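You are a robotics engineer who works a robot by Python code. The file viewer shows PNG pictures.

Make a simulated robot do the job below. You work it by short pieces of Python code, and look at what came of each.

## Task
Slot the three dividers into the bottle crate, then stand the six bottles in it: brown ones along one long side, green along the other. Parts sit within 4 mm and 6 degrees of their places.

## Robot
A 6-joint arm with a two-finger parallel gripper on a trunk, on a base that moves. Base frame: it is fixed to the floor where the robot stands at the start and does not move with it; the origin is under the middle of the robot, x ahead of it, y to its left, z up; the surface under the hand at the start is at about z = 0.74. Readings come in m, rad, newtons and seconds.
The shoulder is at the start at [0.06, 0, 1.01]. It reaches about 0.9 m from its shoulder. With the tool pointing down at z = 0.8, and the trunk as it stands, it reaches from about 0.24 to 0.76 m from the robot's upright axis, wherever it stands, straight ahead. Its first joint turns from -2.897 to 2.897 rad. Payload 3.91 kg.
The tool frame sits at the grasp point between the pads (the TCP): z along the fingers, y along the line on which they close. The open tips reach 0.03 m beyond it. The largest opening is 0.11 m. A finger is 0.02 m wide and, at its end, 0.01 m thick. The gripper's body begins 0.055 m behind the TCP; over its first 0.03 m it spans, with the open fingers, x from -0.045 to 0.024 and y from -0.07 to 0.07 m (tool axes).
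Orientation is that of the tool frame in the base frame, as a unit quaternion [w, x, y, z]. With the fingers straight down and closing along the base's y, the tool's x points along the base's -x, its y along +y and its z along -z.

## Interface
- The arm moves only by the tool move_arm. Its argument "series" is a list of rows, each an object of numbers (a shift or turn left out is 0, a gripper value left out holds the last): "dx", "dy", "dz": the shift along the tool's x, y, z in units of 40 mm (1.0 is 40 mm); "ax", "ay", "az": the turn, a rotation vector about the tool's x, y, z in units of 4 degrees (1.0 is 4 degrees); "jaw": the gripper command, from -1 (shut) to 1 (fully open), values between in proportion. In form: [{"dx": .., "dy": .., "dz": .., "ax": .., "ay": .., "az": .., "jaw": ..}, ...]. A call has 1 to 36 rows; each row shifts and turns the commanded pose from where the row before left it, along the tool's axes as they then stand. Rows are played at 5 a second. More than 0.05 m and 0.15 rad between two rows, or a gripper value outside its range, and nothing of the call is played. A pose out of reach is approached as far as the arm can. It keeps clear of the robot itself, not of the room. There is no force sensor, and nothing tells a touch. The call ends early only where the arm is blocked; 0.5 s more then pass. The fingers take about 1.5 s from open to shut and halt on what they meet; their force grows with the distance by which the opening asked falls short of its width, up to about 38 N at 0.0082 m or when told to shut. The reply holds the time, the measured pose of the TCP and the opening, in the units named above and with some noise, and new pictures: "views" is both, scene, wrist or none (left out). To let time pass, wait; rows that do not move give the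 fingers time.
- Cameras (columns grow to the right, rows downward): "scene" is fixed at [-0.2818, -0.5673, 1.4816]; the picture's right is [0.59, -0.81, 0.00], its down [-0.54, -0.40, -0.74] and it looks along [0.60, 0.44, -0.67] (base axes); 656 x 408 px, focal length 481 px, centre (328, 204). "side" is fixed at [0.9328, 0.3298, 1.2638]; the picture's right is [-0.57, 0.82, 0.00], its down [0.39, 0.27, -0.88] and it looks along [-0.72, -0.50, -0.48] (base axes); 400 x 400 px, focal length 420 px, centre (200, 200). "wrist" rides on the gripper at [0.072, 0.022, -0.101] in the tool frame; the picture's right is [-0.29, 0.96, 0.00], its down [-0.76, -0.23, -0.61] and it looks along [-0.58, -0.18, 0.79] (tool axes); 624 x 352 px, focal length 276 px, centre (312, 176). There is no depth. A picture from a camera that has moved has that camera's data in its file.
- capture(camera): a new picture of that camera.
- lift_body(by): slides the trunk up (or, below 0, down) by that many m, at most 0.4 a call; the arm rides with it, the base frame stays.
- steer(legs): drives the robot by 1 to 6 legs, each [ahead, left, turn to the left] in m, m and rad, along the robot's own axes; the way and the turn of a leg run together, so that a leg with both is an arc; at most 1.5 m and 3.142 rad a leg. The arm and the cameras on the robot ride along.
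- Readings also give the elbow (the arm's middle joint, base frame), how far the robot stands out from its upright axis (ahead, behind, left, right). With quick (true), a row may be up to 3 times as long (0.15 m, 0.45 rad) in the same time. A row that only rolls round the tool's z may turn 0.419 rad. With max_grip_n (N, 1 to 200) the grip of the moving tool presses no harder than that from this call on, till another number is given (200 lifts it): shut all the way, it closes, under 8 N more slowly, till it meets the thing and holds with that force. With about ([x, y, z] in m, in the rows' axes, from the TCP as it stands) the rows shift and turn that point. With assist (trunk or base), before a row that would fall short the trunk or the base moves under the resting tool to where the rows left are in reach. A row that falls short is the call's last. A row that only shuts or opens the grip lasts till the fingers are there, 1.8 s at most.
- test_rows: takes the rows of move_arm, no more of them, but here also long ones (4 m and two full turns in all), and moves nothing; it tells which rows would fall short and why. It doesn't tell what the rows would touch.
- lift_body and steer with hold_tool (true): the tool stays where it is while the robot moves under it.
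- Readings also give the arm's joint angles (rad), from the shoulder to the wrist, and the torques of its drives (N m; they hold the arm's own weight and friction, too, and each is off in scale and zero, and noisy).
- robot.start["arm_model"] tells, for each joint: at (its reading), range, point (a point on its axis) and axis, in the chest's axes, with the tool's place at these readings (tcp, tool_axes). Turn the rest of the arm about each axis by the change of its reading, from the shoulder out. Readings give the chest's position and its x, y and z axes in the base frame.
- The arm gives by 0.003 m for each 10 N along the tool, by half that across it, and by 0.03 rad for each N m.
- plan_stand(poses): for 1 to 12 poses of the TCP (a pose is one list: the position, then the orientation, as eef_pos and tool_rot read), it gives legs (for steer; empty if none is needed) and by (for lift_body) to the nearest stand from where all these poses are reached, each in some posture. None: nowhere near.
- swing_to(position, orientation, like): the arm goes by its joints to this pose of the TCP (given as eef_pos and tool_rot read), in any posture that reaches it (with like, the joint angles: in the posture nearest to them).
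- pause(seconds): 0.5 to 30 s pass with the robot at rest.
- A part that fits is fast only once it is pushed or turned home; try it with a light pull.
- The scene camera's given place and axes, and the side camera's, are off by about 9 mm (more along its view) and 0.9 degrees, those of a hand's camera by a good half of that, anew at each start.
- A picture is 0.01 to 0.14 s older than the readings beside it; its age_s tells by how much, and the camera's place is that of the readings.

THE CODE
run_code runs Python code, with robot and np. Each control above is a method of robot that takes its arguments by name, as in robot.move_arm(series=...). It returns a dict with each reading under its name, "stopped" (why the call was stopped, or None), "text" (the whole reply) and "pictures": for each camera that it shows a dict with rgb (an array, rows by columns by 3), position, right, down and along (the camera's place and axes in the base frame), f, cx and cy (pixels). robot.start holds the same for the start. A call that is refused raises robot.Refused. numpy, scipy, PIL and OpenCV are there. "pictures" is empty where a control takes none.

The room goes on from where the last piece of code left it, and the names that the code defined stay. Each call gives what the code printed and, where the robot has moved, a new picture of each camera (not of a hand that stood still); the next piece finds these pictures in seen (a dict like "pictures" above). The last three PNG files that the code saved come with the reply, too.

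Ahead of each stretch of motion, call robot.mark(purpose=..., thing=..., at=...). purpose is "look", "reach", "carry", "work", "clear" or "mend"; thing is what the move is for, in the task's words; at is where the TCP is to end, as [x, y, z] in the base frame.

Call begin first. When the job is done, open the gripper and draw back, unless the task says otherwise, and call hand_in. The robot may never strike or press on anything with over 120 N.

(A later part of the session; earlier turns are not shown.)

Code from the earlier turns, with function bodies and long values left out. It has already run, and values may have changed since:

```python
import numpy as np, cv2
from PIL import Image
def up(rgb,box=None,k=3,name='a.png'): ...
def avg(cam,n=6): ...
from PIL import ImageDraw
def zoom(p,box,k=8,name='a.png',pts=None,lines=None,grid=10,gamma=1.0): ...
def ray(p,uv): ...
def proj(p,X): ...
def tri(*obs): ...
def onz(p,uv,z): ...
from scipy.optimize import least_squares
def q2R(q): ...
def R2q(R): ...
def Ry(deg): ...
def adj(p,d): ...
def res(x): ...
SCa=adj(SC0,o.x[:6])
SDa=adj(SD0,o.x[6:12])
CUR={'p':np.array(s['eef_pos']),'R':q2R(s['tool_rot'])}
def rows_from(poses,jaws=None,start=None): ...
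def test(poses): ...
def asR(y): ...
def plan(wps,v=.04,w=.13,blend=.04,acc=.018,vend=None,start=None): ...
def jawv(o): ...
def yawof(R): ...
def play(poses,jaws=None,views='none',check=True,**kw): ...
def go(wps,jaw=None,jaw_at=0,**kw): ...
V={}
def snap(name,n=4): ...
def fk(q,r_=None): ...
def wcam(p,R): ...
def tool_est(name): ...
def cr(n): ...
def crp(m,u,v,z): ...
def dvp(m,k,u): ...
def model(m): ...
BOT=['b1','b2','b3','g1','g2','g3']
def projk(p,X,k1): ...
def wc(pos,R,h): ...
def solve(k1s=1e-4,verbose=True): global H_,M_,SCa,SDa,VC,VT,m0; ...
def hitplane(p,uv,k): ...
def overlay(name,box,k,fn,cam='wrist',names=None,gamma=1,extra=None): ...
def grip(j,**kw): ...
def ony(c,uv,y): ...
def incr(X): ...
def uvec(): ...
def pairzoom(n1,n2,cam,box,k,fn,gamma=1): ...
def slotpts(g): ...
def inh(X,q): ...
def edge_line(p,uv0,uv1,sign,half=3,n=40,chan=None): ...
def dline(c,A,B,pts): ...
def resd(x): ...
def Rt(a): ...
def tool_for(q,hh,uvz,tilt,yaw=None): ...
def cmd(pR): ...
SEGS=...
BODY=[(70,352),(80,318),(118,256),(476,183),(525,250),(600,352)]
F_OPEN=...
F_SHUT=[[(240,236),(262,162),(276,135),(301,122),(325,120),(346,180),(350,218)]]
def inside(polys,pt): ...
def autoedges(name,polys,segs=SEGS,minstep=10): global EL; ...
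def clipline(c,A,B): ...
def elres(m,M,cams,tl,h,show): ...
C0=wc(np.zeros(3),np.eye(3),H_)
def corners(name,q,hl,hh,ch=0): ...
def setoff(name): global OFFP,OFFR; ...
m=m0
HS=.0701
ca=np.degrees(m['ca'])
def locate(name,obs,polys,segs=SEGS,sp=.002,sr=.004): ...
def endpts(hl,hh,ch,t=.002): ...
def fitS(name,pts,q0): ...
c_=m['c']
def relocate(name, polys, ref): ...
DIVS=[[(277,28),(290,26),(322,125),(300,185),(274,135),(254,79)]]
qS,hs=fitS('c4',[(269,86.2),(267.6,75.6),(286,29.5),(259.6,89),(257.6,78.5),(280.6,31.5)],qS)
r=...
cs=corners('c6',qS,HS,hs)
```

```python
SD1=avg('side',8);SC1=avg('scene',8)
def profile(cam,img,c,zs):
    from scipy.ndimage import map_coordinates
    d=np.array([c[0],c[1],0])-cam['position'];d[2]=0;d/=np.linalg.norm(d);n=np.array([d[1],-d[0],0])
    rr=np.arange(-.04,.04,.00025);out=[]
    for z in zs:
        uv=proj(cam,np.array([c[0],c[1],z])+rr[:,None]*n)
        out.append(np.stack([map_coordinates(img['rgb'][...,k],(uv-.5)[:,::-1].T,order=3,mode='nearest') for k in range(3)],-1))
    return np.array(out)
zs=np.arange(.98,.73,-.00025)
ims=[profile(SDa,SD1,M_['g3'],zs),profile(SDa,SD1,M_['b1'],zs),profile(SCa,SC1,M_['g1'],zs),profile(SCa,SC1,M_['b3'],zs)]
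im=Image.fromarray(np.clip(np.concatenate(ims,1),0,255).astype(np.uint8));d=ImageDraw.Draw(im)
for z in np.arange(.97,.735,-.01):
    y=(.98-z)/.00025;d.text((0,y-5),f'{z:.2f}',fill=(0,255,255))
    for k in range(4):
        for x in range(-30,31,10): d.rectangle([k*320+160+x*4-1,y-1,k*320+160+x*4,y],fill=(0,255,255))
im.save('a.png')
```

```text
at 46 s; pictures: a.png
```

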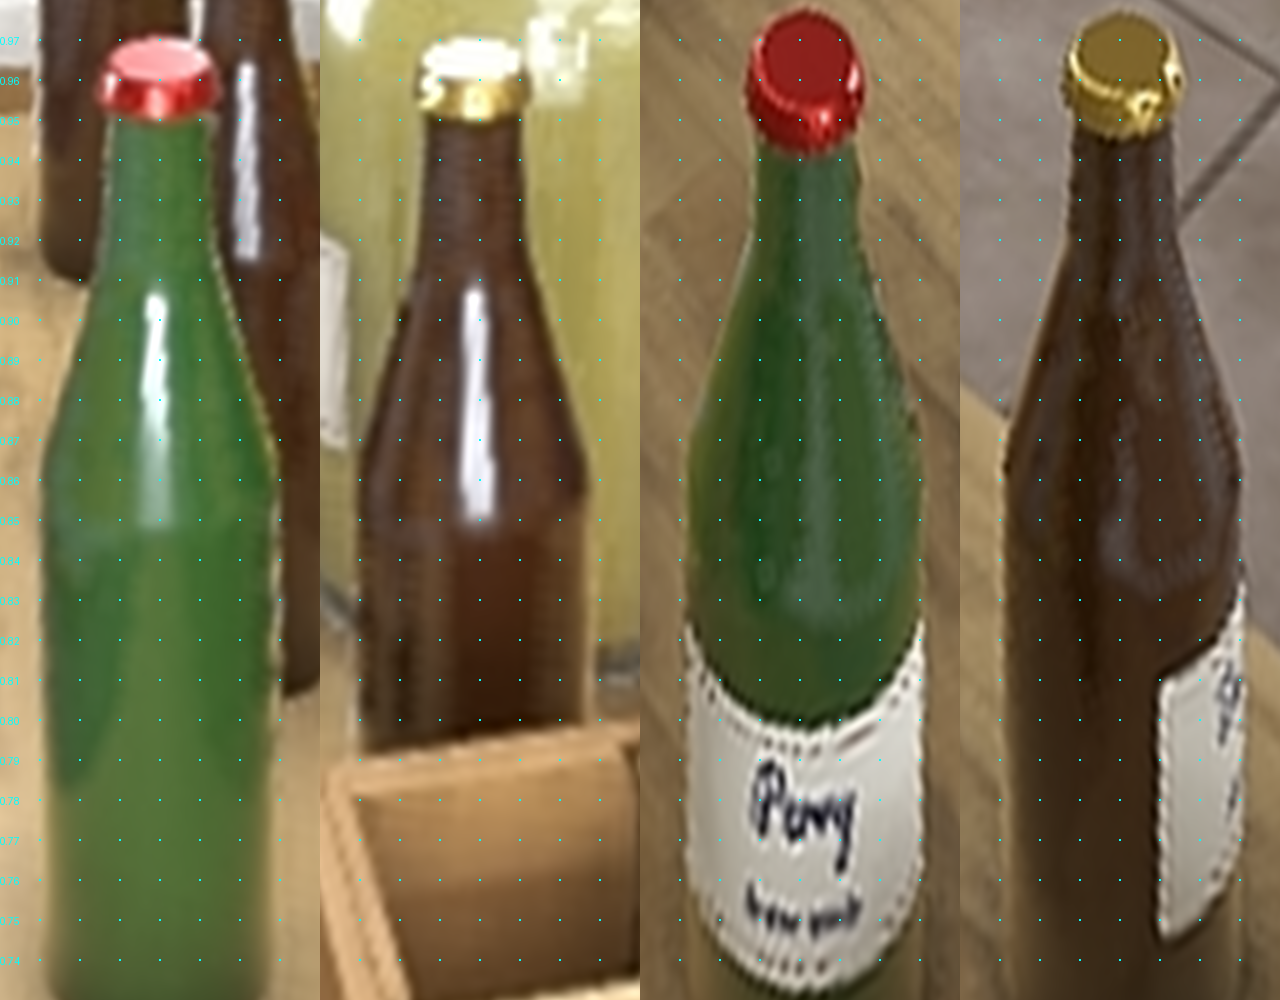

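```python
from scipy.ndimage import map_coordinates
from scipy.spatial import ConvexHull
TH=np.linspace(0,2*np.pi,72,endpoint=False)
def ring(c,r,z): return np.stack([c[0]+r*np.cos(TH),c[1]+r*np.sin(TH),np.full_like(TH,z)],-1)
CAP=[(.0122,0),(.0133,-.0012),(.0146,-.0072)]
def cap_sil(cam,c,n=60):
    X=np.concatenate([ring(c,r,c[2]+dz) for r,dz in CAP]);uv=proj(cam,X);h=ConvexHull(uv).vertices
    return X[h]
def sample(p,uv): return np.stack([map_coordinates(p['rgb'][...,k],(uv.reshape(-1,2)-.5)[:,::-1].T,order=1,mode='nearest') for k in range(3)],-1).reshape(uv.shape[:-1]+(3,))
def fit_cap(p,cam,c0,polys,search=.007,freez=False):
    def nrm(uv):
        t=np.roll(uv,-1,0)-np.roll(uv,1,0);t/=np.linalg.norm(t,axis=1)[:,None];return np.stack([t[:,1],-t[:,0]],-1)
    def ok(uv): return np.array([3<u<621 and 3<v<349 and not inside(polys+[BODY],(u,v)) for u,v in uv])
    X0=cap_sil(cam,c0)-c0;best=None;k=ok(proj(cam,X0+c0))
    for dx in np.arange(-search,search+1e-6,.0005):
        for dy in np.arange(-search,search+1e-6,.0005):
            uv=proj(cam,X0+c0+[dx,dy,0]);n=nrm(uv);sc=np.minimum(np.linalg.norm(sample(p,uv+n*1.2)-sample(p,uv-n*1.2),axis=1),70)[k].mean()
            if best is None or sc>best[0]: best=(sc,c0+[dx,dy,0])
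    c=best[1]
    for it in range(3):
        X=cap_sil(cam,c)-c;uv=proj(cam,X+c);n=nrm(uv);k=ok(uv);ss=np.arange(-2.5,2.51,.25)
        pr=sample(p,uv[:,None]+n[:,None]*ss[None,:,None]);g=np.linalg.norm(pr[:,4:]-pr[:,:-4],axis=2);e=uv+n*ss[2:-2][g.argmax(1)][:,None];k&=g.max(1)>12
        f=lambda d:((proj(cam,X+c+[d[0],d[1],d[2] if freez else 0])-e)*n).sum(1)[k]
        o=least_squares(f,np.zeros(3),x_scale=.001,loss='soft_l1',f_scale=.5);c=c+[o.x[0],o.x[1],o.x[2] if freez else 0]
    return c,int(k.sum()),round(float(np.sqrt((o.fun**2).mean())),2),round(float(o.fun.mean()),2)
def capzoom(p,cam,c,k=7,h=40,fn='t.png',extra=None):
    u,v=proj(cam,c).astype(int);pts=proj(cam,cap_sil(cam,c))[::2]
    zoom(p,(u-h,v-h,u+h,v+h),k,fn,pts=pts,grid=0);return Image.open(fn).copy()
VC['0']=wc(*tool_est('0'),H_);ims=[]
for nm,b,pl in(('a1','b1',F_OPEN),('a1','g3',F_OPEN),('0','b3',F_OPEN),('b4','b1',F_SHUT),('b5','b1',F_SHUT)):
    o=fit_cap(V[nm]['wrist'],VC[nm],M_[b],pl);print(nm,b,o,(o[0]-M_[b])*1000,fit_cap(V[nm]['wrist'],VC[nm],M_[b],pl,freez=True)[0]);ims.append(capzoom(V[nm]['wrist'],VC[nm],o[0],5.5))
im=Image.new('RGB',(1320,880));[im.paste(a,(440*(i%3),440*(i//3))) for i,a in enumerate(ims)];im.save('a.png')
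import os;os.remove('t.png')
```

```text
a1 b1 (array([ 0.3939, -0.1727,  0.9656]), 73, 1.02, -0.22) [ 0.354  -0.0485  0.    ] [ 0.3932 -0.1716  0.9675]
a1 g3 (array([ 0.5241, -0.2178,  0.9656]), 67, 0.6, -0.13) [-0.6475  1.0894  0.    ] [ 0.5227 -0.2168  0.9667]
0 b3 (array([ 0.3278, -0.5135,  0.9656]), 76, 0.74, 0.24) [-0.1516  2.4109  0.    ] [ 0.3292 -0.5168  0.9625]
b4 b1 (array([ 0.3937, -0.17  ,  0.9656]), 49, 0.62, -0.23) [0.1481 2.6647 0.    ] [ 0.3943 -0.1645  0.968 ]
b5 b1 (array([ 0.3939, -0.1702,  0.9656]), 63, 0.69, -0.4) [0.2743 2.4583 0.    ] [ 0.3943 -0.1651  0.9673]
at 46 s; pictures: a.png
```

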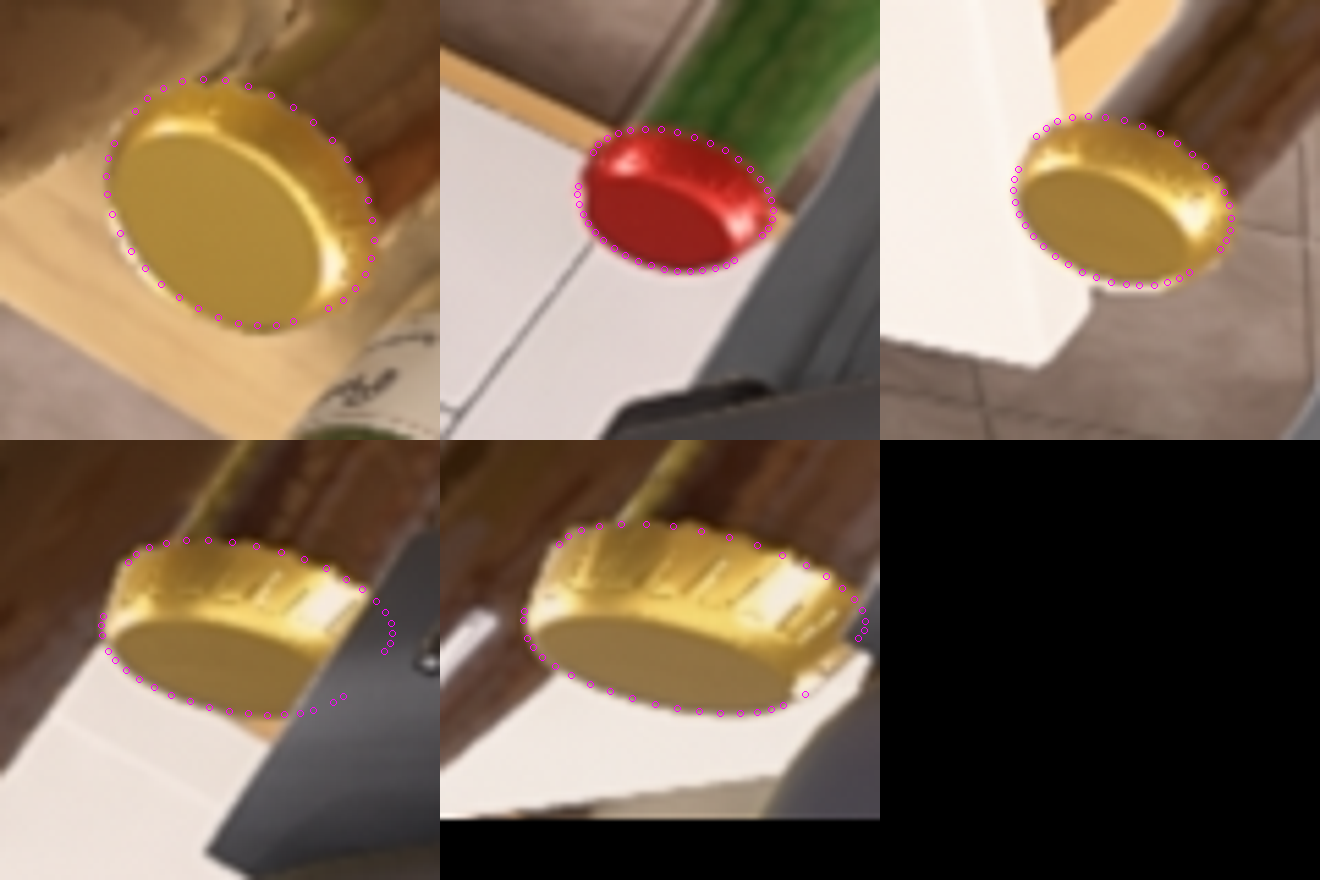

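```python
ZC=.9645;ZG=.948;YB=ca-90;RB=Ry(YB)
BP={k:M_[k].copy() for k in BOT}
for k in BP: BP[k][2]=ZC
BP['g3'][:2]=(.5245,-.2185);BP['b3'][:2]=(.3282,-.515)
OPEN=.056
def fingers(op):
    out=[]
    for sg in(1,-1):
        X=np.array([[x,sg*(op/2+y),z] for x in(-.0105,.0105) for y,z in((0,.031),(.0115,.031),(0,-.05),(.02,.01),(.024,-.05))]);uv=proj(C0,X);out.append([tuple(p) for p in uv[ConvexHull(uv).vertices]])
    return out
def capin(name,op,c0=None,fn='a.png',search=.006):
    """cap centre in the tool frame"""
    pe,Re=tool_est(name);cam=wc(pe,Re,H_)
    o=fit_cap(V[name]['wrist'],cam,c0,fingers(op),search=search);ct=Re.T@(o[0]-pe)
    print(name,'cap',o,'in tool',ct*1000)
    u,v=proj(cam,o[0]).astype(int);zoom(V[name]['wrist'],(int(u-110),0,int(u+110),250),4,fn,pts=proj(cam,cap_sil(cam,o[0]))[::2],grid=20)
    return o[0],ct
OFFP=np.array([.001,-.0005,-.001]);OFFR=np.radians([-.05,.2,-.15])
p0=CUR['p'].copy();Rn=CUR['R'].copy()
robot.mark(purpose='clear',thing='second short divider',at=(p0+[0,0,.05]).tolist())
grip(jawv(.024))
b=BP['b1'];robot.mark(purpose='reach',thing='brown bottle',at=[b[0],b[1],ZG])
tg=cmd((np.array([b[0],b[1],1.012]),RB))
r=go([(p0+[0,0,.06],Rn),([.447,-.06,1.022],tg[1]),tg],jaw=jawv(OPEN),jaw_at=.35,blend=.03)
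w=snap('d1');cw,ct=capin('d1',OPEN,b)
overlay('d1',(115,200,275,330),7,'b.png',cam='side',names=['Do','Co','Ao','Bo'])
```

```text
t 47.0 open 0.0241 [0.4937, 0.0403, 0.8403] None
11 rows t 49.8 pos [0.3918, -0.1751, 1.0127] err [-0.8 -3.  -0.3] rot err [-0.01 -0.05 -0.02] open 0.0564 stopped None
d1 cap (array([ 0.395 , -0.1744,  0.9645]), 74, 1.02, -0.18) in tool [-1.4937  2.2103 47.8004]
at 50 s; pictures: scene, wrist, side, a.png, b.png
```

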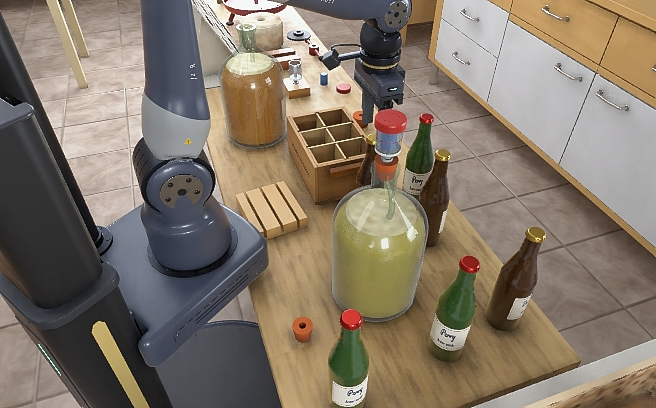

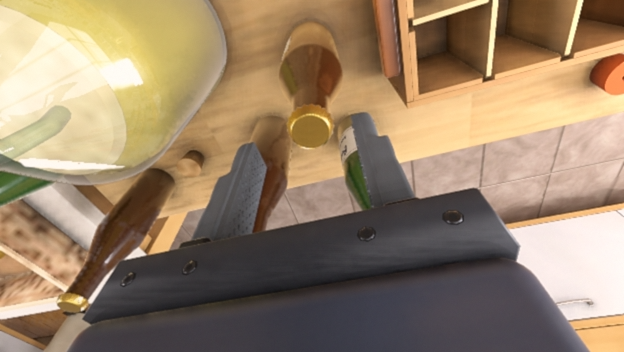

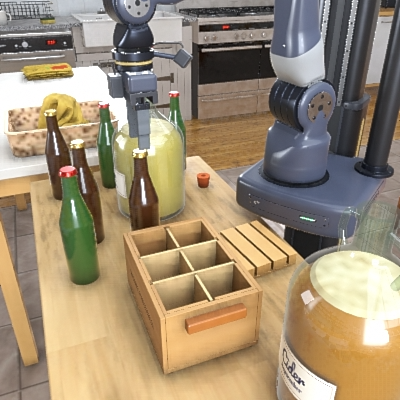

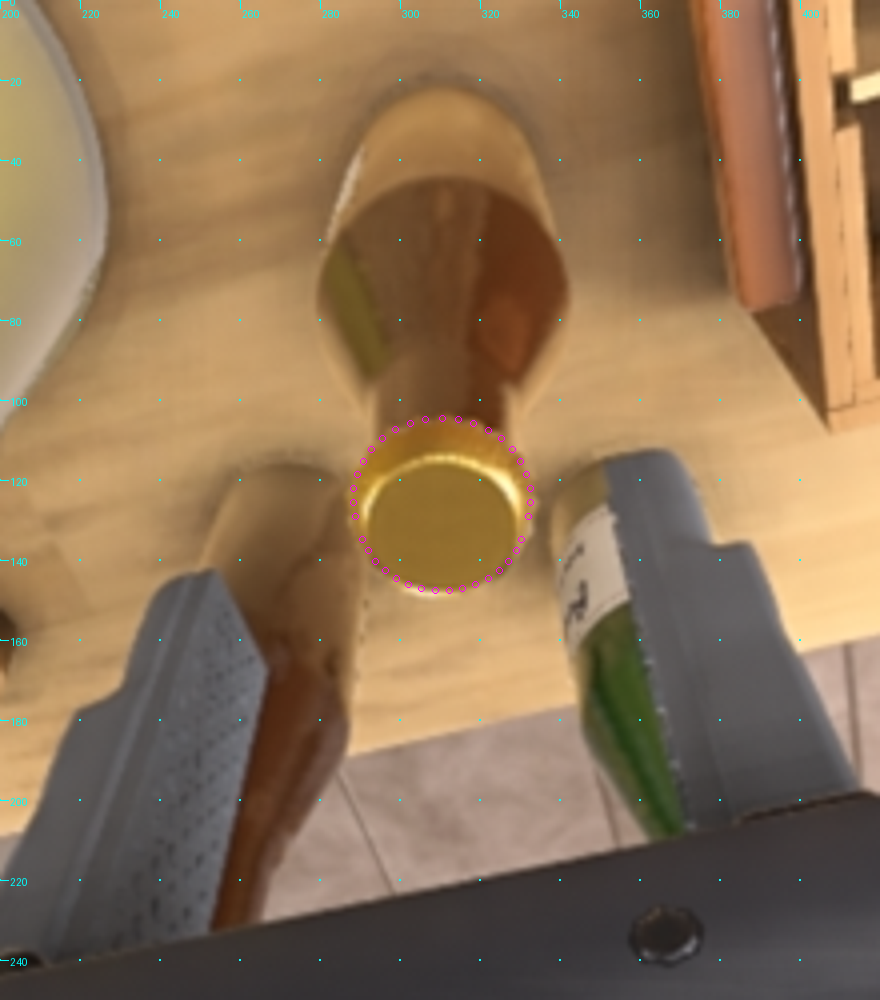

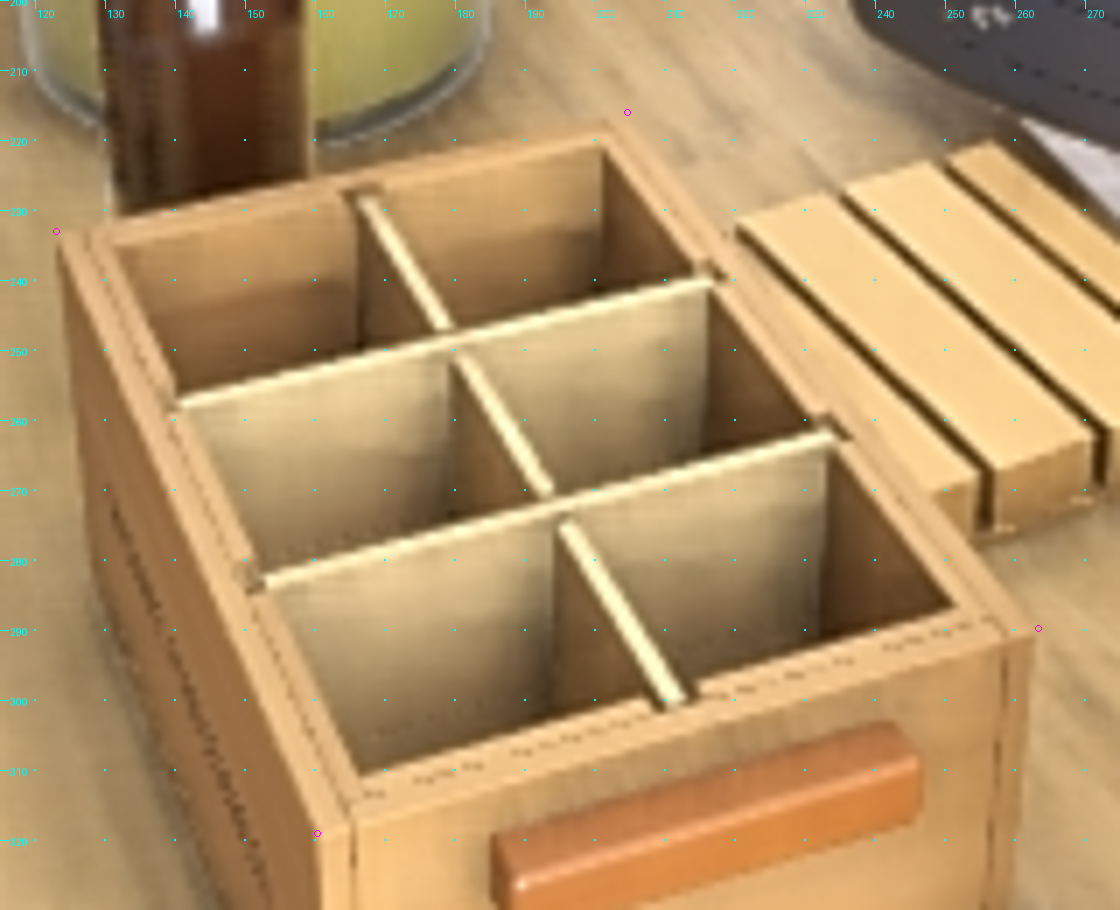

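```python
CAP=[(.0124,0),(.0136,-.0012),(.0149,-.0072)]
cw,ct=capin('d1',OPEN,b)
def descend(prev,ct):
    pe,Re=tool_est(prev)
    return go([(CUR['p']+CUR['R']@[ct[0],ct[1],0]+[0,0,ZG-pe[2]+.0008],CUR['R'])],v=.025)
r=descend('d1',ct)
w=snap('d2');cw,ct=capin('d2',OPEN,cw,search=.004)
```

```text
d1 cap (array([ 0.3951, -0.1743,  0.9645]), 74, 0.91, -0.02) in tool [-1.5488  2.3566 47.801 ]
4 rows t 51.0 pos [0.3944, -0.1706, 0.9485] err [-0.8  0.4 -1. ] rot err [-0.12 -0.02 -0.02] open 0.0564 stopped None
d2 cap (array([ 0.3942, -0.1735,  0.9645]), 62, 0.98, -0.04) in tool [ -1.6028  -1.3891 -15.9633]
at 51 s; pictures: scene, wrist, side, a.png
```

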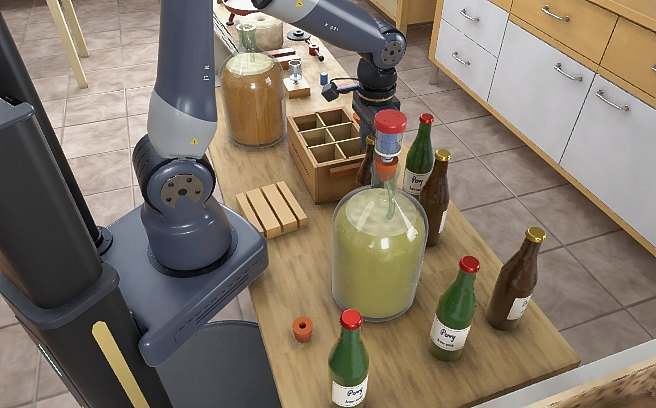

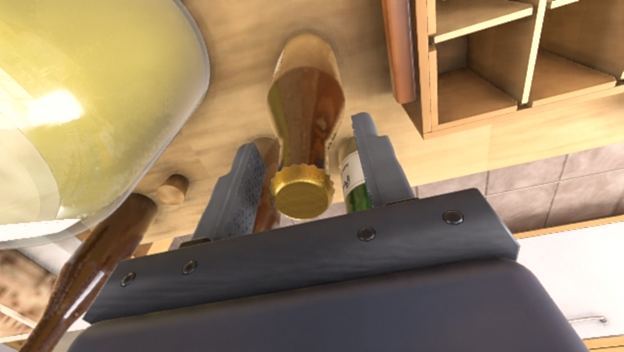

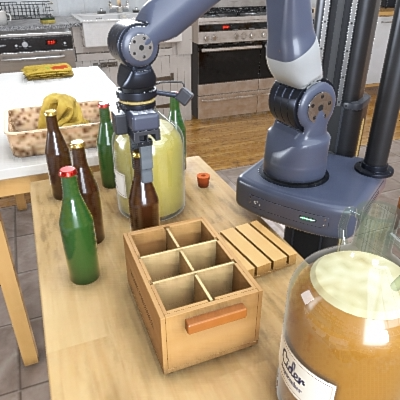

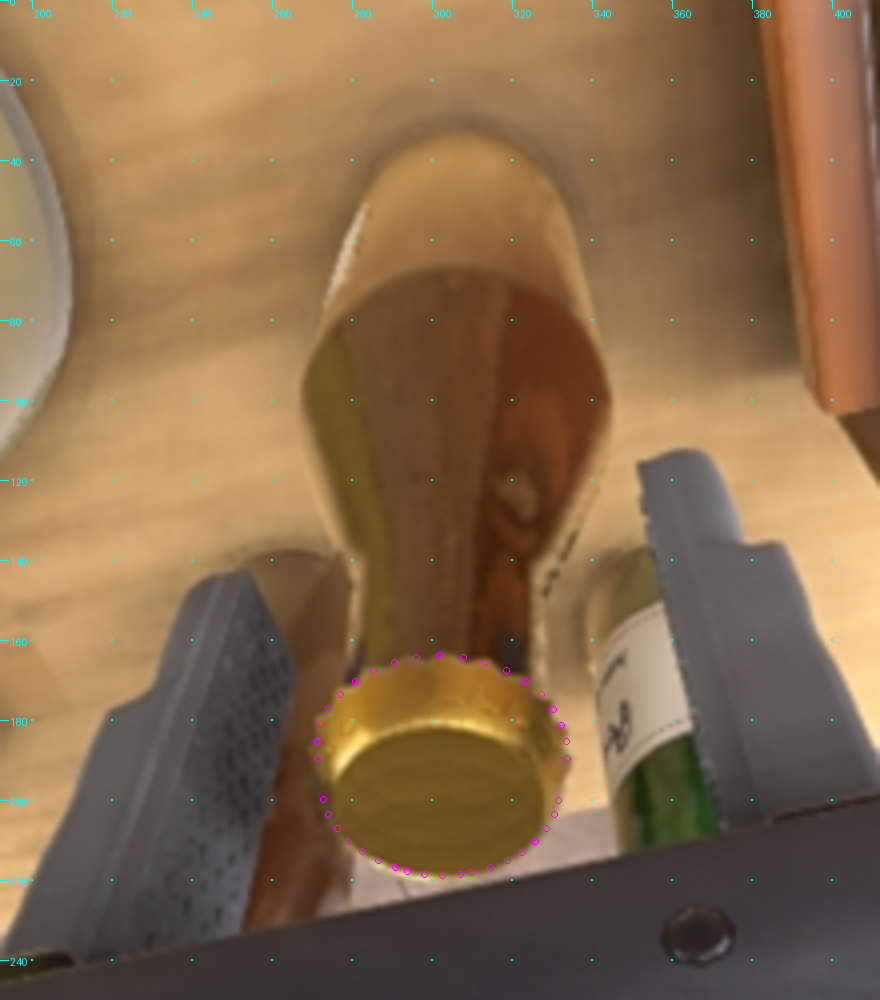

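```python
CU=m['c']*2-.0001;CV=(m['Wi']+.002)/2
def cell(i,j,z=0): return crp(m,i*(m['Li']+m['c']+.002)/2,j*CV,m['H']+z)
LB=.2208   # cap top to foot
r=grip(-1);w=snap('d3');assert .02<r['opening']<.033
cw3,ct3=capin('d3',.029,cw,fn='b.png',search=.004)
tgt=cell(1,1);HB=ct[2]+LB
robot.mark(purpose='carry',thing='brown bottle',at=[tgt[0],tgt[1],m['F']+HB])
OFFP=np.array([.0005,-.0005,-.001]);OFFR=np.radians([-.05,.15,-.1])
hv=cmd((tgt+[0,0,HB+.009]-RB@[ct[0],0,0],RB))
p0=CUR['p'].copy()
r=go([(p0+[0,0,.02],CUR['R'],.012),([p0[0],p0[1],1.088],hv[1]),([hv[0][0],hv[0][1],1.088],hv[1]),hv+(.012,)],v=.035,acc=.012,blend=.03)
w=snap('d4');print(r['joint torques'])
overlay('d4',(100,0,460,250),3.8,'a.png',names=[k for k in M_ if k[0] not in 'LS'])
```

```text
t 52.7 open 0.029 [0.3941, -0.1712, 0.9494] None
d3 cap (array([ 0.3957, -0.1728,  0.9645]), 25, 0.56, -0.27) in tool [ -1.9812   0.3808 -14.9442]
16 rows t 56.9 pos [0.5003, 0.0787, 1.0658] err [2.8 1.3 0.1] rot err [-0.08  0.04  0.03] open 0.029 stopped None
[0.75, -17.13, -0.23, -7.67, 0.05, 0.11, -0.18]
at 57 s; pictures: scene, wrist, side, b.png, a.png
```

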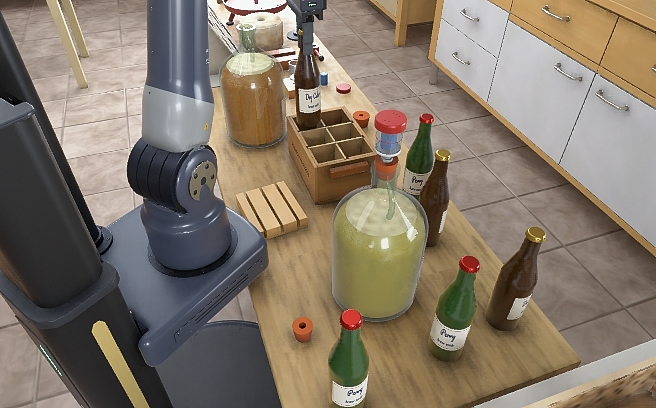

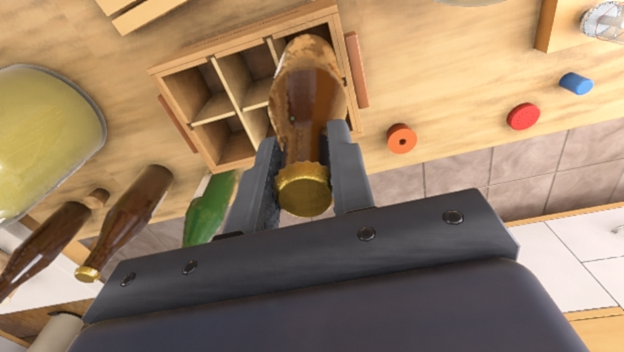

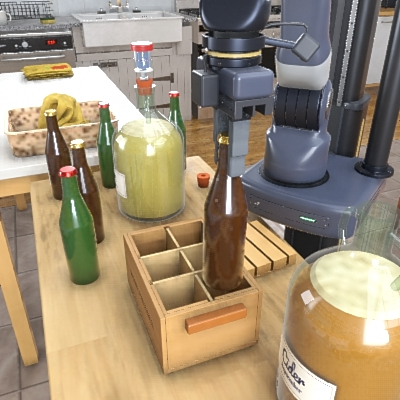

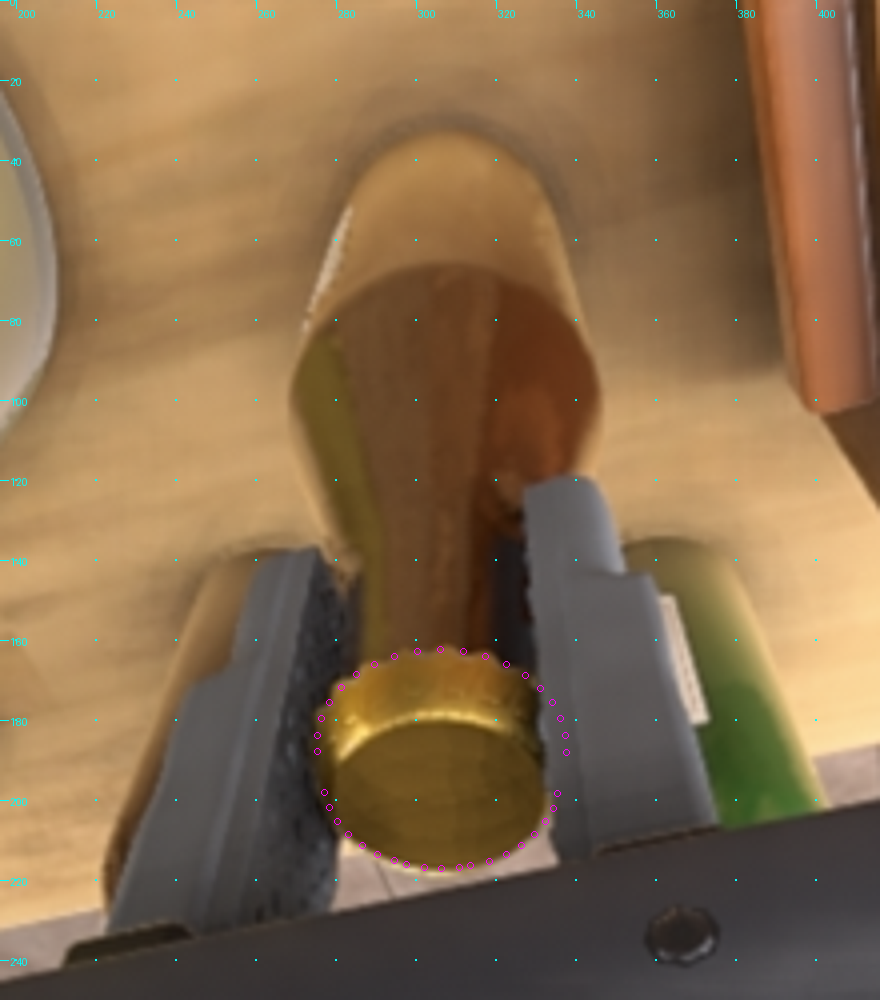

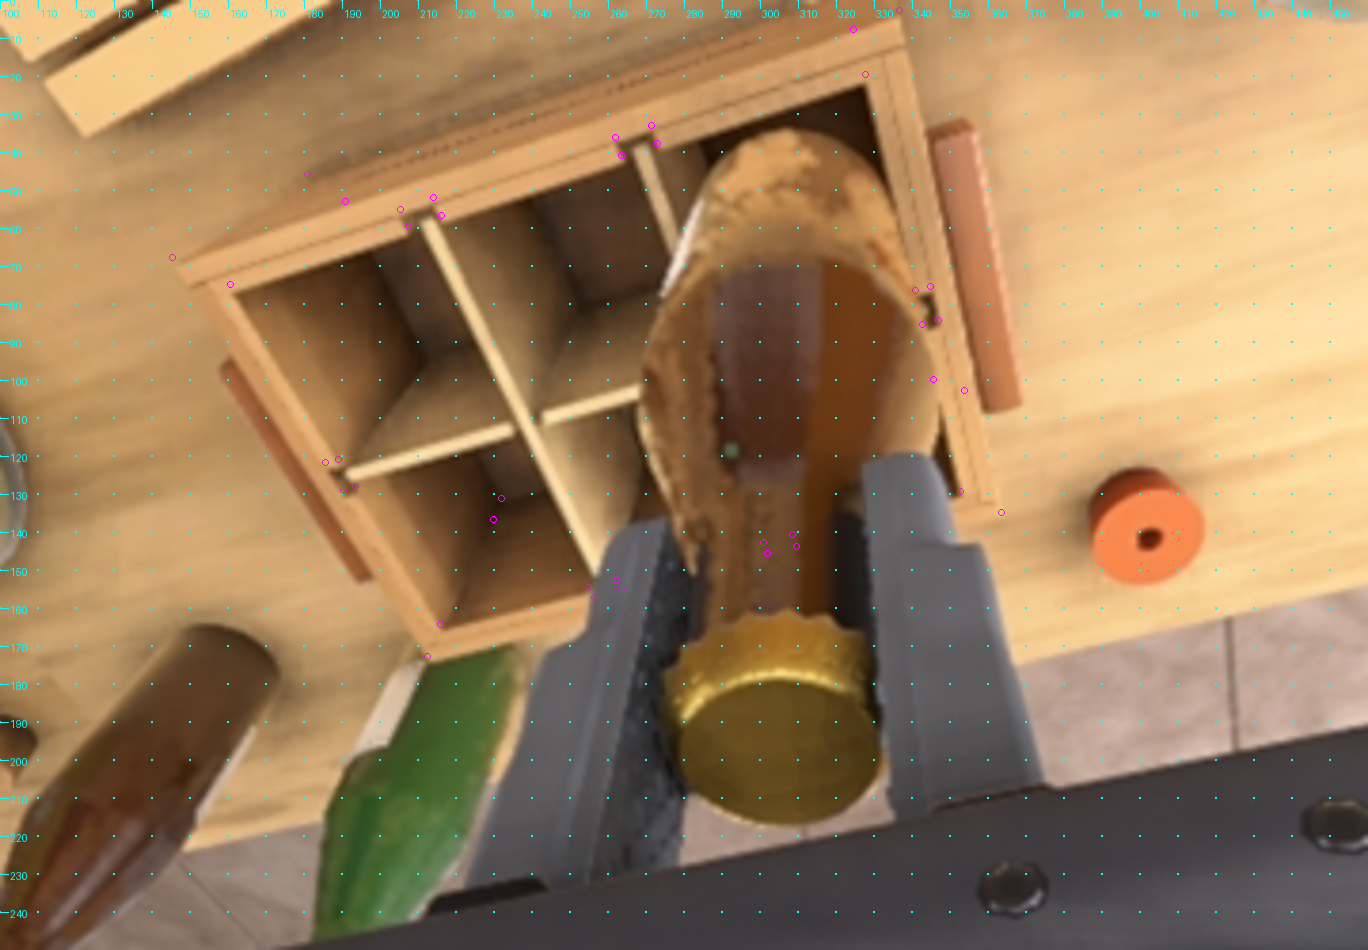

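```python
BOTM=[[(262,100),(280,45),(295,28),(320,27),(340,50),(352,100),(345,215),(270,225)]]
def autolocate(name,polys,rng=.005):
    te=tool_est(name);p=V[name]['wrist'];g=dict(rgb=p['rgb'])
    X=[];T=[]
    for a,b in SEGS:
        for k in np.linspace(.05,.95,int(np.linalg.norm(M_[a]-M_[b])/.005)): X.append(M_[a]+(M_[b]-M_[a])*k);T.append((M_[b]-M_[a])*.01)
    X=np.array(X);T=np.array(T);c=wc(*te,H_);uv=proj(c,X)
    k=np.array([6<u<618 and 6<v<346 and not inside(polys+[BODY],(u,v)) for u,v in uv])&((X-c['position'])@c['along']>.03);X=X[k];T=T[k]
    t=proj(c,X+T)-uv[k];t/=np.linalg.norm(t,axis=1)[:,None];n=np.stack([t[:,1],-t[:,0]],-1);best=None
    for dx in np.arange(-rng,rng+1e-6,.0005):
        for dy in np.arange(-rng,rng+1e-6,.0005):
            for dz in(-.0015,0,.0015):
                q=proj(c,X-[dx,dy,dz]);sc=np.minimum(np.linalg.norm(sample(p,q+n)-sample(p,q-n),axis=1),80).mean()
                if best is None or sc>best[0]: best=(sc,np.array([dx,dy,dz]))
    c=wc(te[0]+best[1],te[1],H_)
    locate(name,{k:proj(c,M_[k]) for k in('Ci','Ai','Di') if (M_[k]-c['position'])@c['along']>.05},polys,sp=.0025,sr=.0025)
RBOT=.0288
def fit_foot(name,zf,x0=(0,0),show=None):
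    p=V[name]['wrist'];az=np.arctan2(C0['position'][1],C0['position'][0]);th=az+np.linspace(-1.1,1.1,45)
    def arc(c,r=RBOT): return proj(C0,np.stack([c[0]+r*np.cos(th),c[1]+r*np.sin(th),np.full_like(th,zf-.002)],-1))
    def nrm(c): n=arc(c,RBOT+.001)-arc(c);return n/np.linalg.norm(n,axis=1)[:,None]
    best=None
    for dx in np.arange(-.005,.0051,.0005):
        for dy in np.arange(-.005,.0051,.0005):
            c=np.array(x0)+[dx,dy];uv=arc(c);n=nrm(c);sc=np.minimum(np.linalg.norm(sample(p,uv+n)-sample(p,uv-n),axis=1),60).mean()
            if best is None or sc>best[0]: best=(sc,c)
    c=best[1]
    for it in range(2):
        uv=arc(c);n=nrm(c);ss=np.arange(-2,2.01,.2);pr=sample(p,uv[:,None]+n[:,None]*ss[None,:,None]);g=np.linalg.norm(pr[:,4:]-pr[:,:-4],axis=2);e=uv+n*ss[2:-2][g.argmax(1)][:,None]
        o=least_squares(lambda c:((arc(c)-e)*n).sum(1),c,x_scale=.001,loss='soft_l1',f_scale=.4);c=o.x
    print(name,'foot in tool',c*1000,'rms',np.sqrt((o.fun**2).mean()).round(2),'score',round(best[0]))
    return np.array([c[0],c[1],zf]),arc(c)
print(fit_foot('d2',HB)[0],fit_foot('d3',HB)[0])
def hover(name,tgt,HB):
    autolocate(name,fingers(.029)+BOTM);ft,arc=fit_foot(name,HB);pe,Re=VT[name];F=pe+Re@ft
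    print('foot minus cell (u,v,z) mm',(incr(F)-incr(tgt))*1000)
    c=VC[name];pts=[proj(c,M_[k]) for k in M_ if k[0] in 'ABCDes' and k[-1] not in'fb']
    zoom(V[name]['wrist'],(140,0,480,200),4,'a.png',pts=pts+list(arc[::3]),grid=20)
    u,v=proj(SDa,F).astype(int);ims=[]
    for cam,nm,h,k in((SDa,'side',40,8),(SCa,'scene',32,10)):
        u,v=proj(cam,F).astype(int);zoom(V[name][nm],(u-h,v-h-8,u+h,v+h-8),k,'b.png',pts=proj(cam,ring(F,RBOT,F[2]+.002))[::3],grid=0);ims.append(Image.open('b.png').copy())
    im=Image.new('RGB',(1280,640));im.paste(ims[0],(0,0));im.paste(ims[1],(640,0));im.save('b.png')
    return ft,F
ft,F=hover('d4',tgt,HB)
```

```text
d2 foot in tool [-1.0196 -1.8147] rms 0.43 score 30
d3 foot in tool [-0.9652 -1.2274] rms 0.36 score 30
[-0.001  -0.0018  0.2048] [-0.001  -0.0012  0.2048]
d4 cost 8.1 d [-1.2  1.2 -1.3 -0.3  0.3 -2.8] sd [0.51 0.48 0.49 2.26 2.18 1.  ] {'Aism+++': 6, 'sm++-sm+-+': 14, 'sm+--Ci': 15, 'Ciem-+': 15, 'em--Di': 15, 'Dism---': 8, 'em++Ai': 4, 'AoCo': 55, 'CoDo': 31, 'DoBo': 6, 'BoAo': 30}
d4 foot in tool [-1.3854 -0.7894] rms 0.37 score 60
foot minus cell (u,v,z) mm [1.8107 0.8166 9.0937]
at 57 s; pictures: a.png, b.png
```

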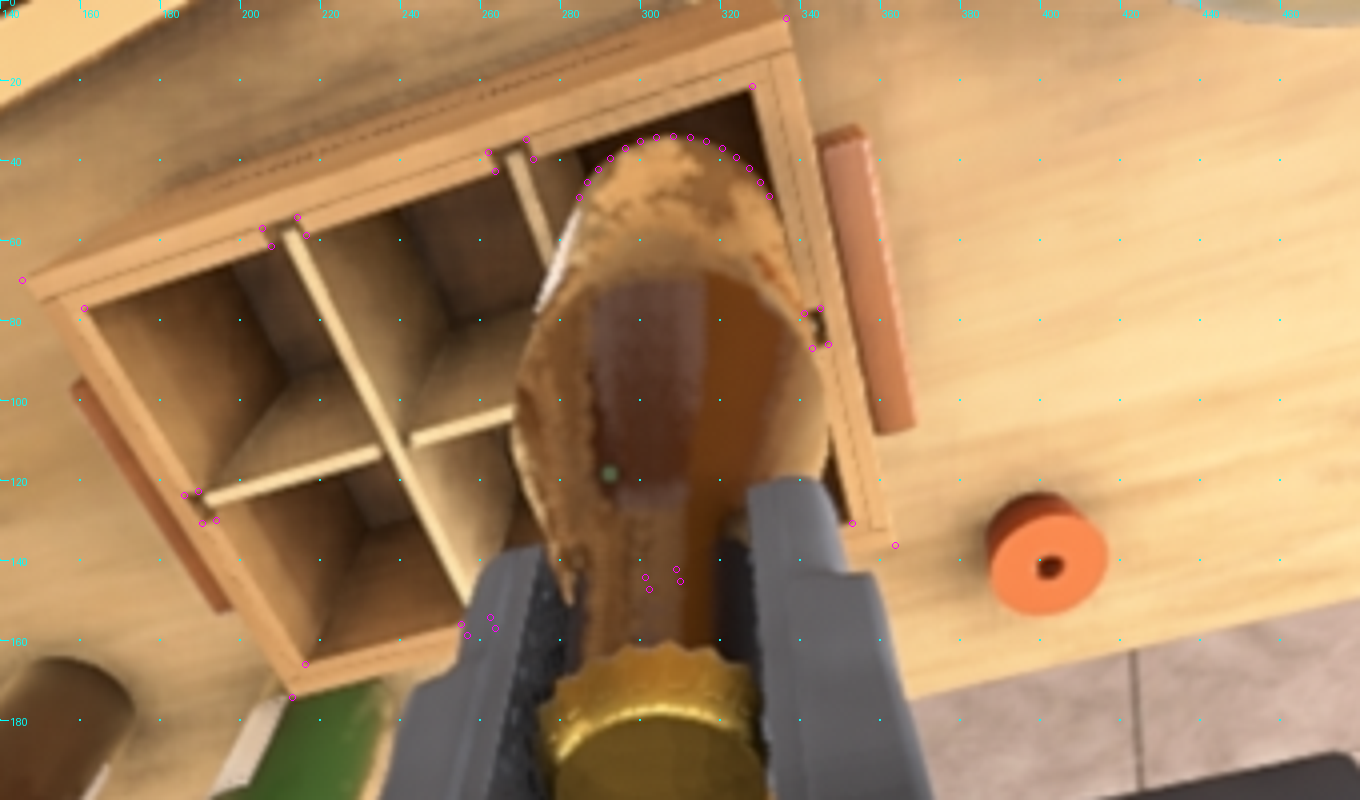

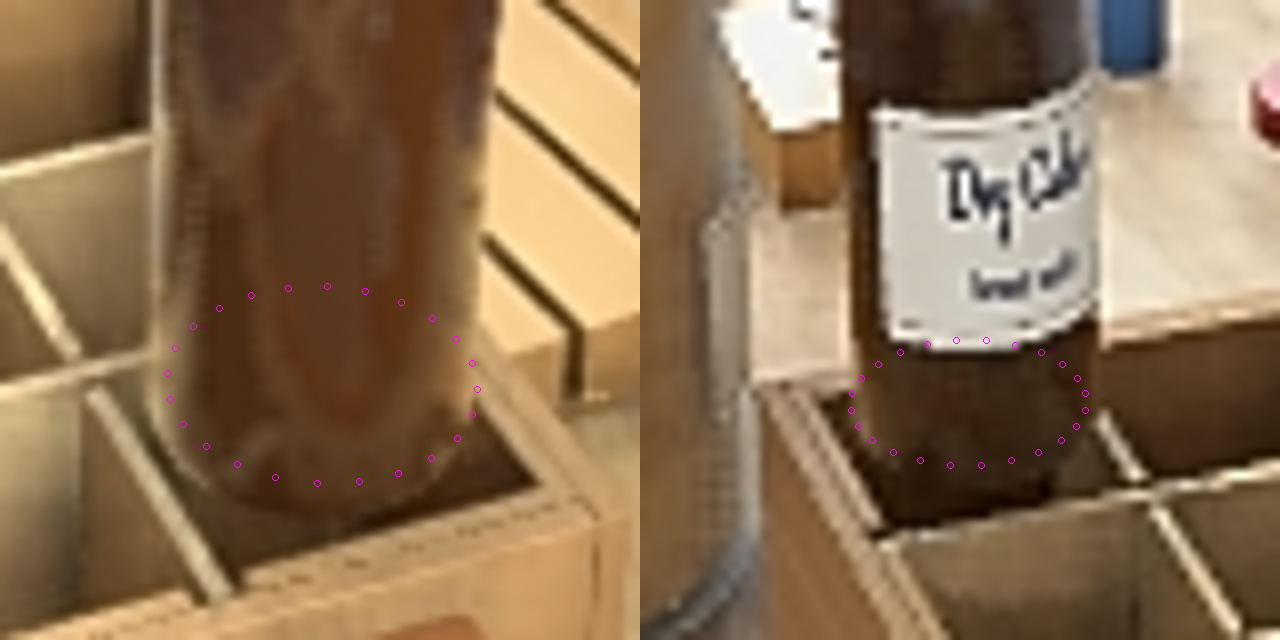

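```python
def cyl_sil(cam,c,r,z0,z1):
    d=np.array([c[0],c[1],0])-cam['position'];d[2]=0;D=np.linalg.norm(d);d/=D;n=np.array([d[1],-d[0],0]);k=r/D
    return [np.array([np.array([c[0],c[1],z])+r*(sg*n*np.sqrt(1-k*k)-d*k) for z in np.linspace(z0,z1,8)]) for sg in(1,-1)]
def showb(cam,p,c,r,zf,k,h,fn,gamma=1):
    u,v=proj(cam,[c[0],c[1],zf+.02]).astype(int);pts=list(proj(cam,ring(c,r,zf))[::3])
    for a in cyl_sil(cam,c,r,zf,zf+.12): pts+=list(proj(cam,a))
    zoom(p,(u-h,v-h-6,u+h,v+h-6),k,fn,pts=pts,grid=0,gamma=gamma);return Image.open(fn).copy()
RBOT=.030
ft,_=fit_foot('d4',HB);pe,Re=VT['d4'];F=pe+Re@ft;print((incr(F)-incr(tgt))*1000);print(fit_foot('d2',HB)[0],ct)
ims=[showb(SDa,SD1,BP['g3'],.03,m['T'],9,36,'a.png'),showb(SDa,V['d4']['side'],F,.03,F[2],9,36,'a.png'),showb(SCa,SC1,BP['g1'],.03,m['T'],9,36,'a.png'),showb(SCa,V['d4']['scene'],F,.03,F[2],9,36,'a.png',.6)]
im=Image.new('RGB',(1296,1296));[im.paste(a,(648*(i%2),648*(i//2))) for i,a in enumerate(ims)];im.save('a.png')
pts=list(proj(C0,ring(ft,.03,HB))[::2])+list(proj(C0,ring(ft,.03,HB-.126))[::2])
zoom(V['d4']['wrist'],(250,15,365,135),10,'b.png',pts=pts)
```

```text
d4 foot in tool [-2.7641 -0.9898] rms 0.48 score 60
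[ 1.6108 -0.5622  9.0958]
d2 foot in tool [-2.445  -2.1783] rms 0.34 score 32
[-0.0024 -0.0022  0.2048] [-0.0016 -0.0014 -0.016 ]
at 57 s; pictures: a.png, b.png
```

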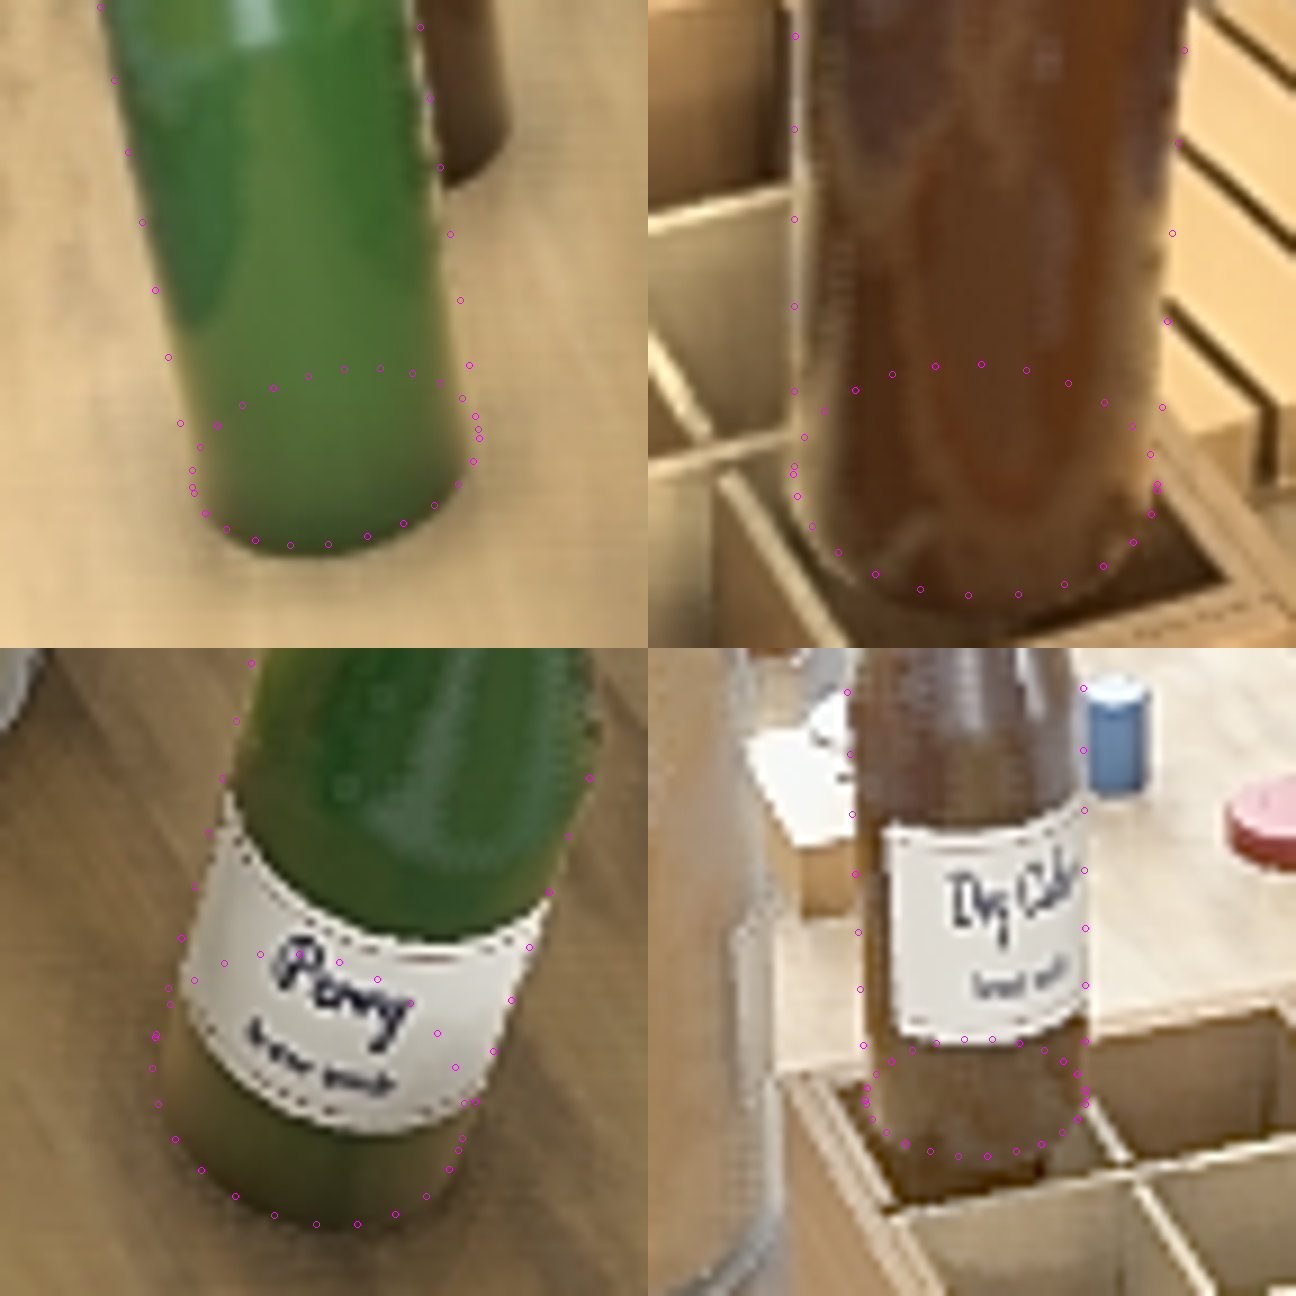

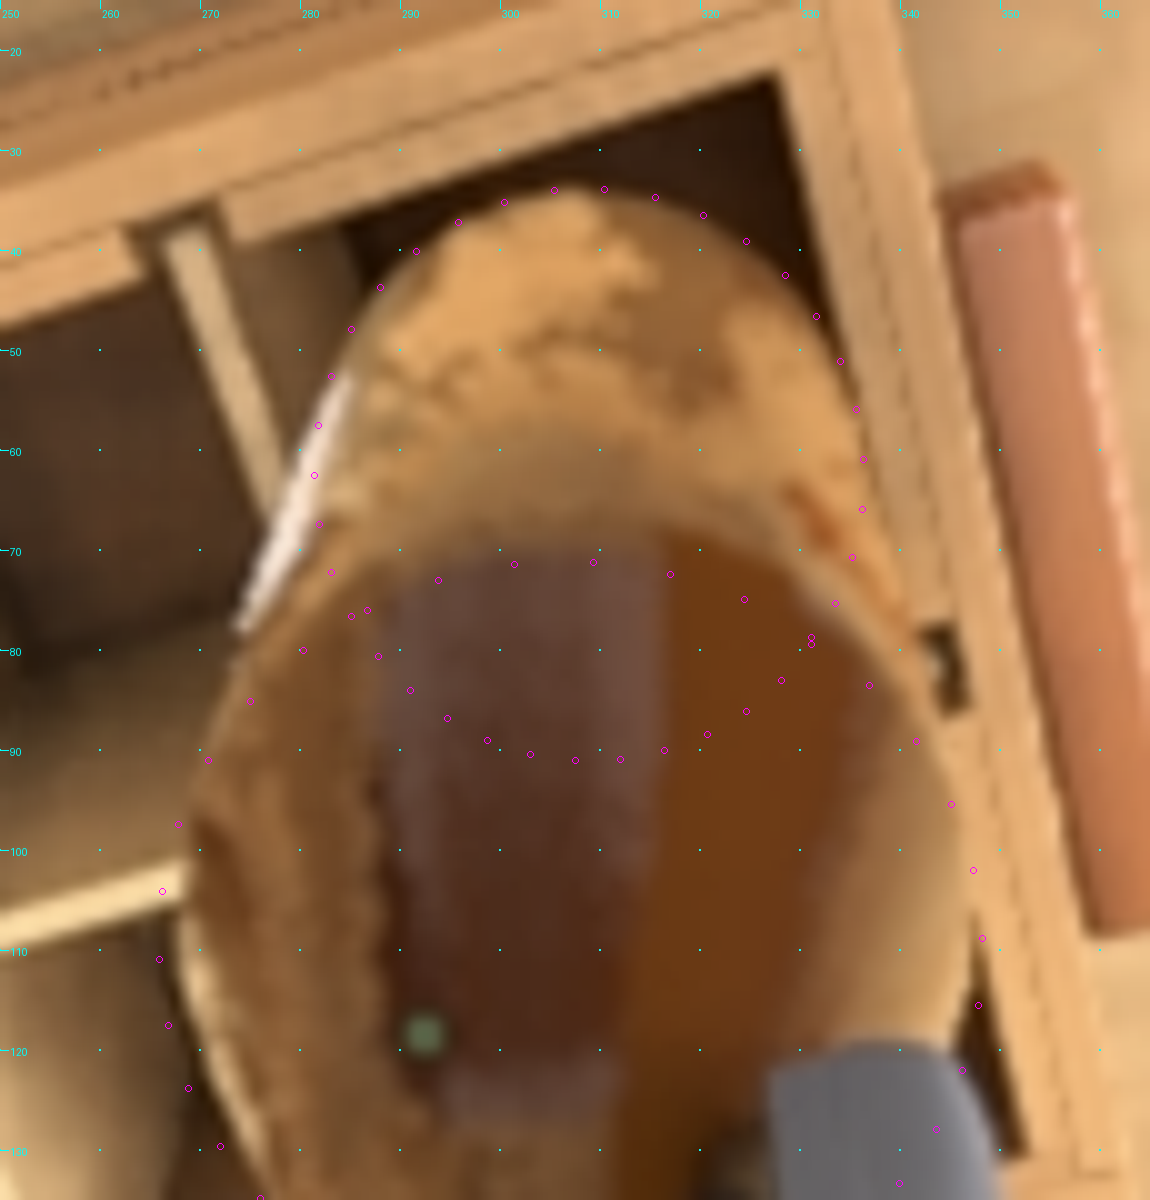

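```python
RBOT=.0294
def enter(name,F,tgt,depth=.012):
    d=tgt-F;h=-d[2];d[2]=0;p0=CUR['p'].copy()
    r=go([(p0+d+[0,0,-(h-.006)],CUR['R']),(p0+d+[0,0,-h-depth],CUR['R'])],v=.007,blend=.002);return r
ft,_=fit_foot('d4',HB);pe,Re=VT['d4'];F=pe+Re@ft
r=enter('d4',F,tgt);print(r['joint torques'],V['d4']['r']['joint torques'])
w=snap('d5');ft5,F5=hover('d5',tgt,HB)
```

```text
d4 foot in tool [-2.1094 -0.8742] rms 0.44 score 60
4 rows t 58.0 pos [0.4973, 0.0768, 1.0435] err [ 0.7  0.9 -1.1] rot err [-0.08  0.04  0.03] open 0.029 stopped None
[0.16, -16.72, 0.21, -8.99, 0.01, 0.19, -0.17] [0.75, -17.13, -0.23, -7.67, 0.05, 0.11, -0.18]
d5 cost 7.3 d [-0.9  1.1 -0.3 -0.8  0.3 -1.8] sd [0.45 0.44 0.47 2.34 2.15 0.96] {'Aism+++': 4, 'sm++-sm+-+': 14, 'sm+--Ci': 15, 'Ciem-+': 15, 'em--Di': 15, 'Dism---': 6, 'em++Ai': 4, 'AoCo': 55, 'CoDo': 30, 'DoBo': 5, 'BoAo': 29}
d5 foot in tool [-1.2408 -1.1558] rms 0.64 score 57
foot minus cell (u,v,z) mm [ -1.6803   0.5598 -12.1629]
at 58 s; pictures: scene, wrist, side, a.png, b.png
```

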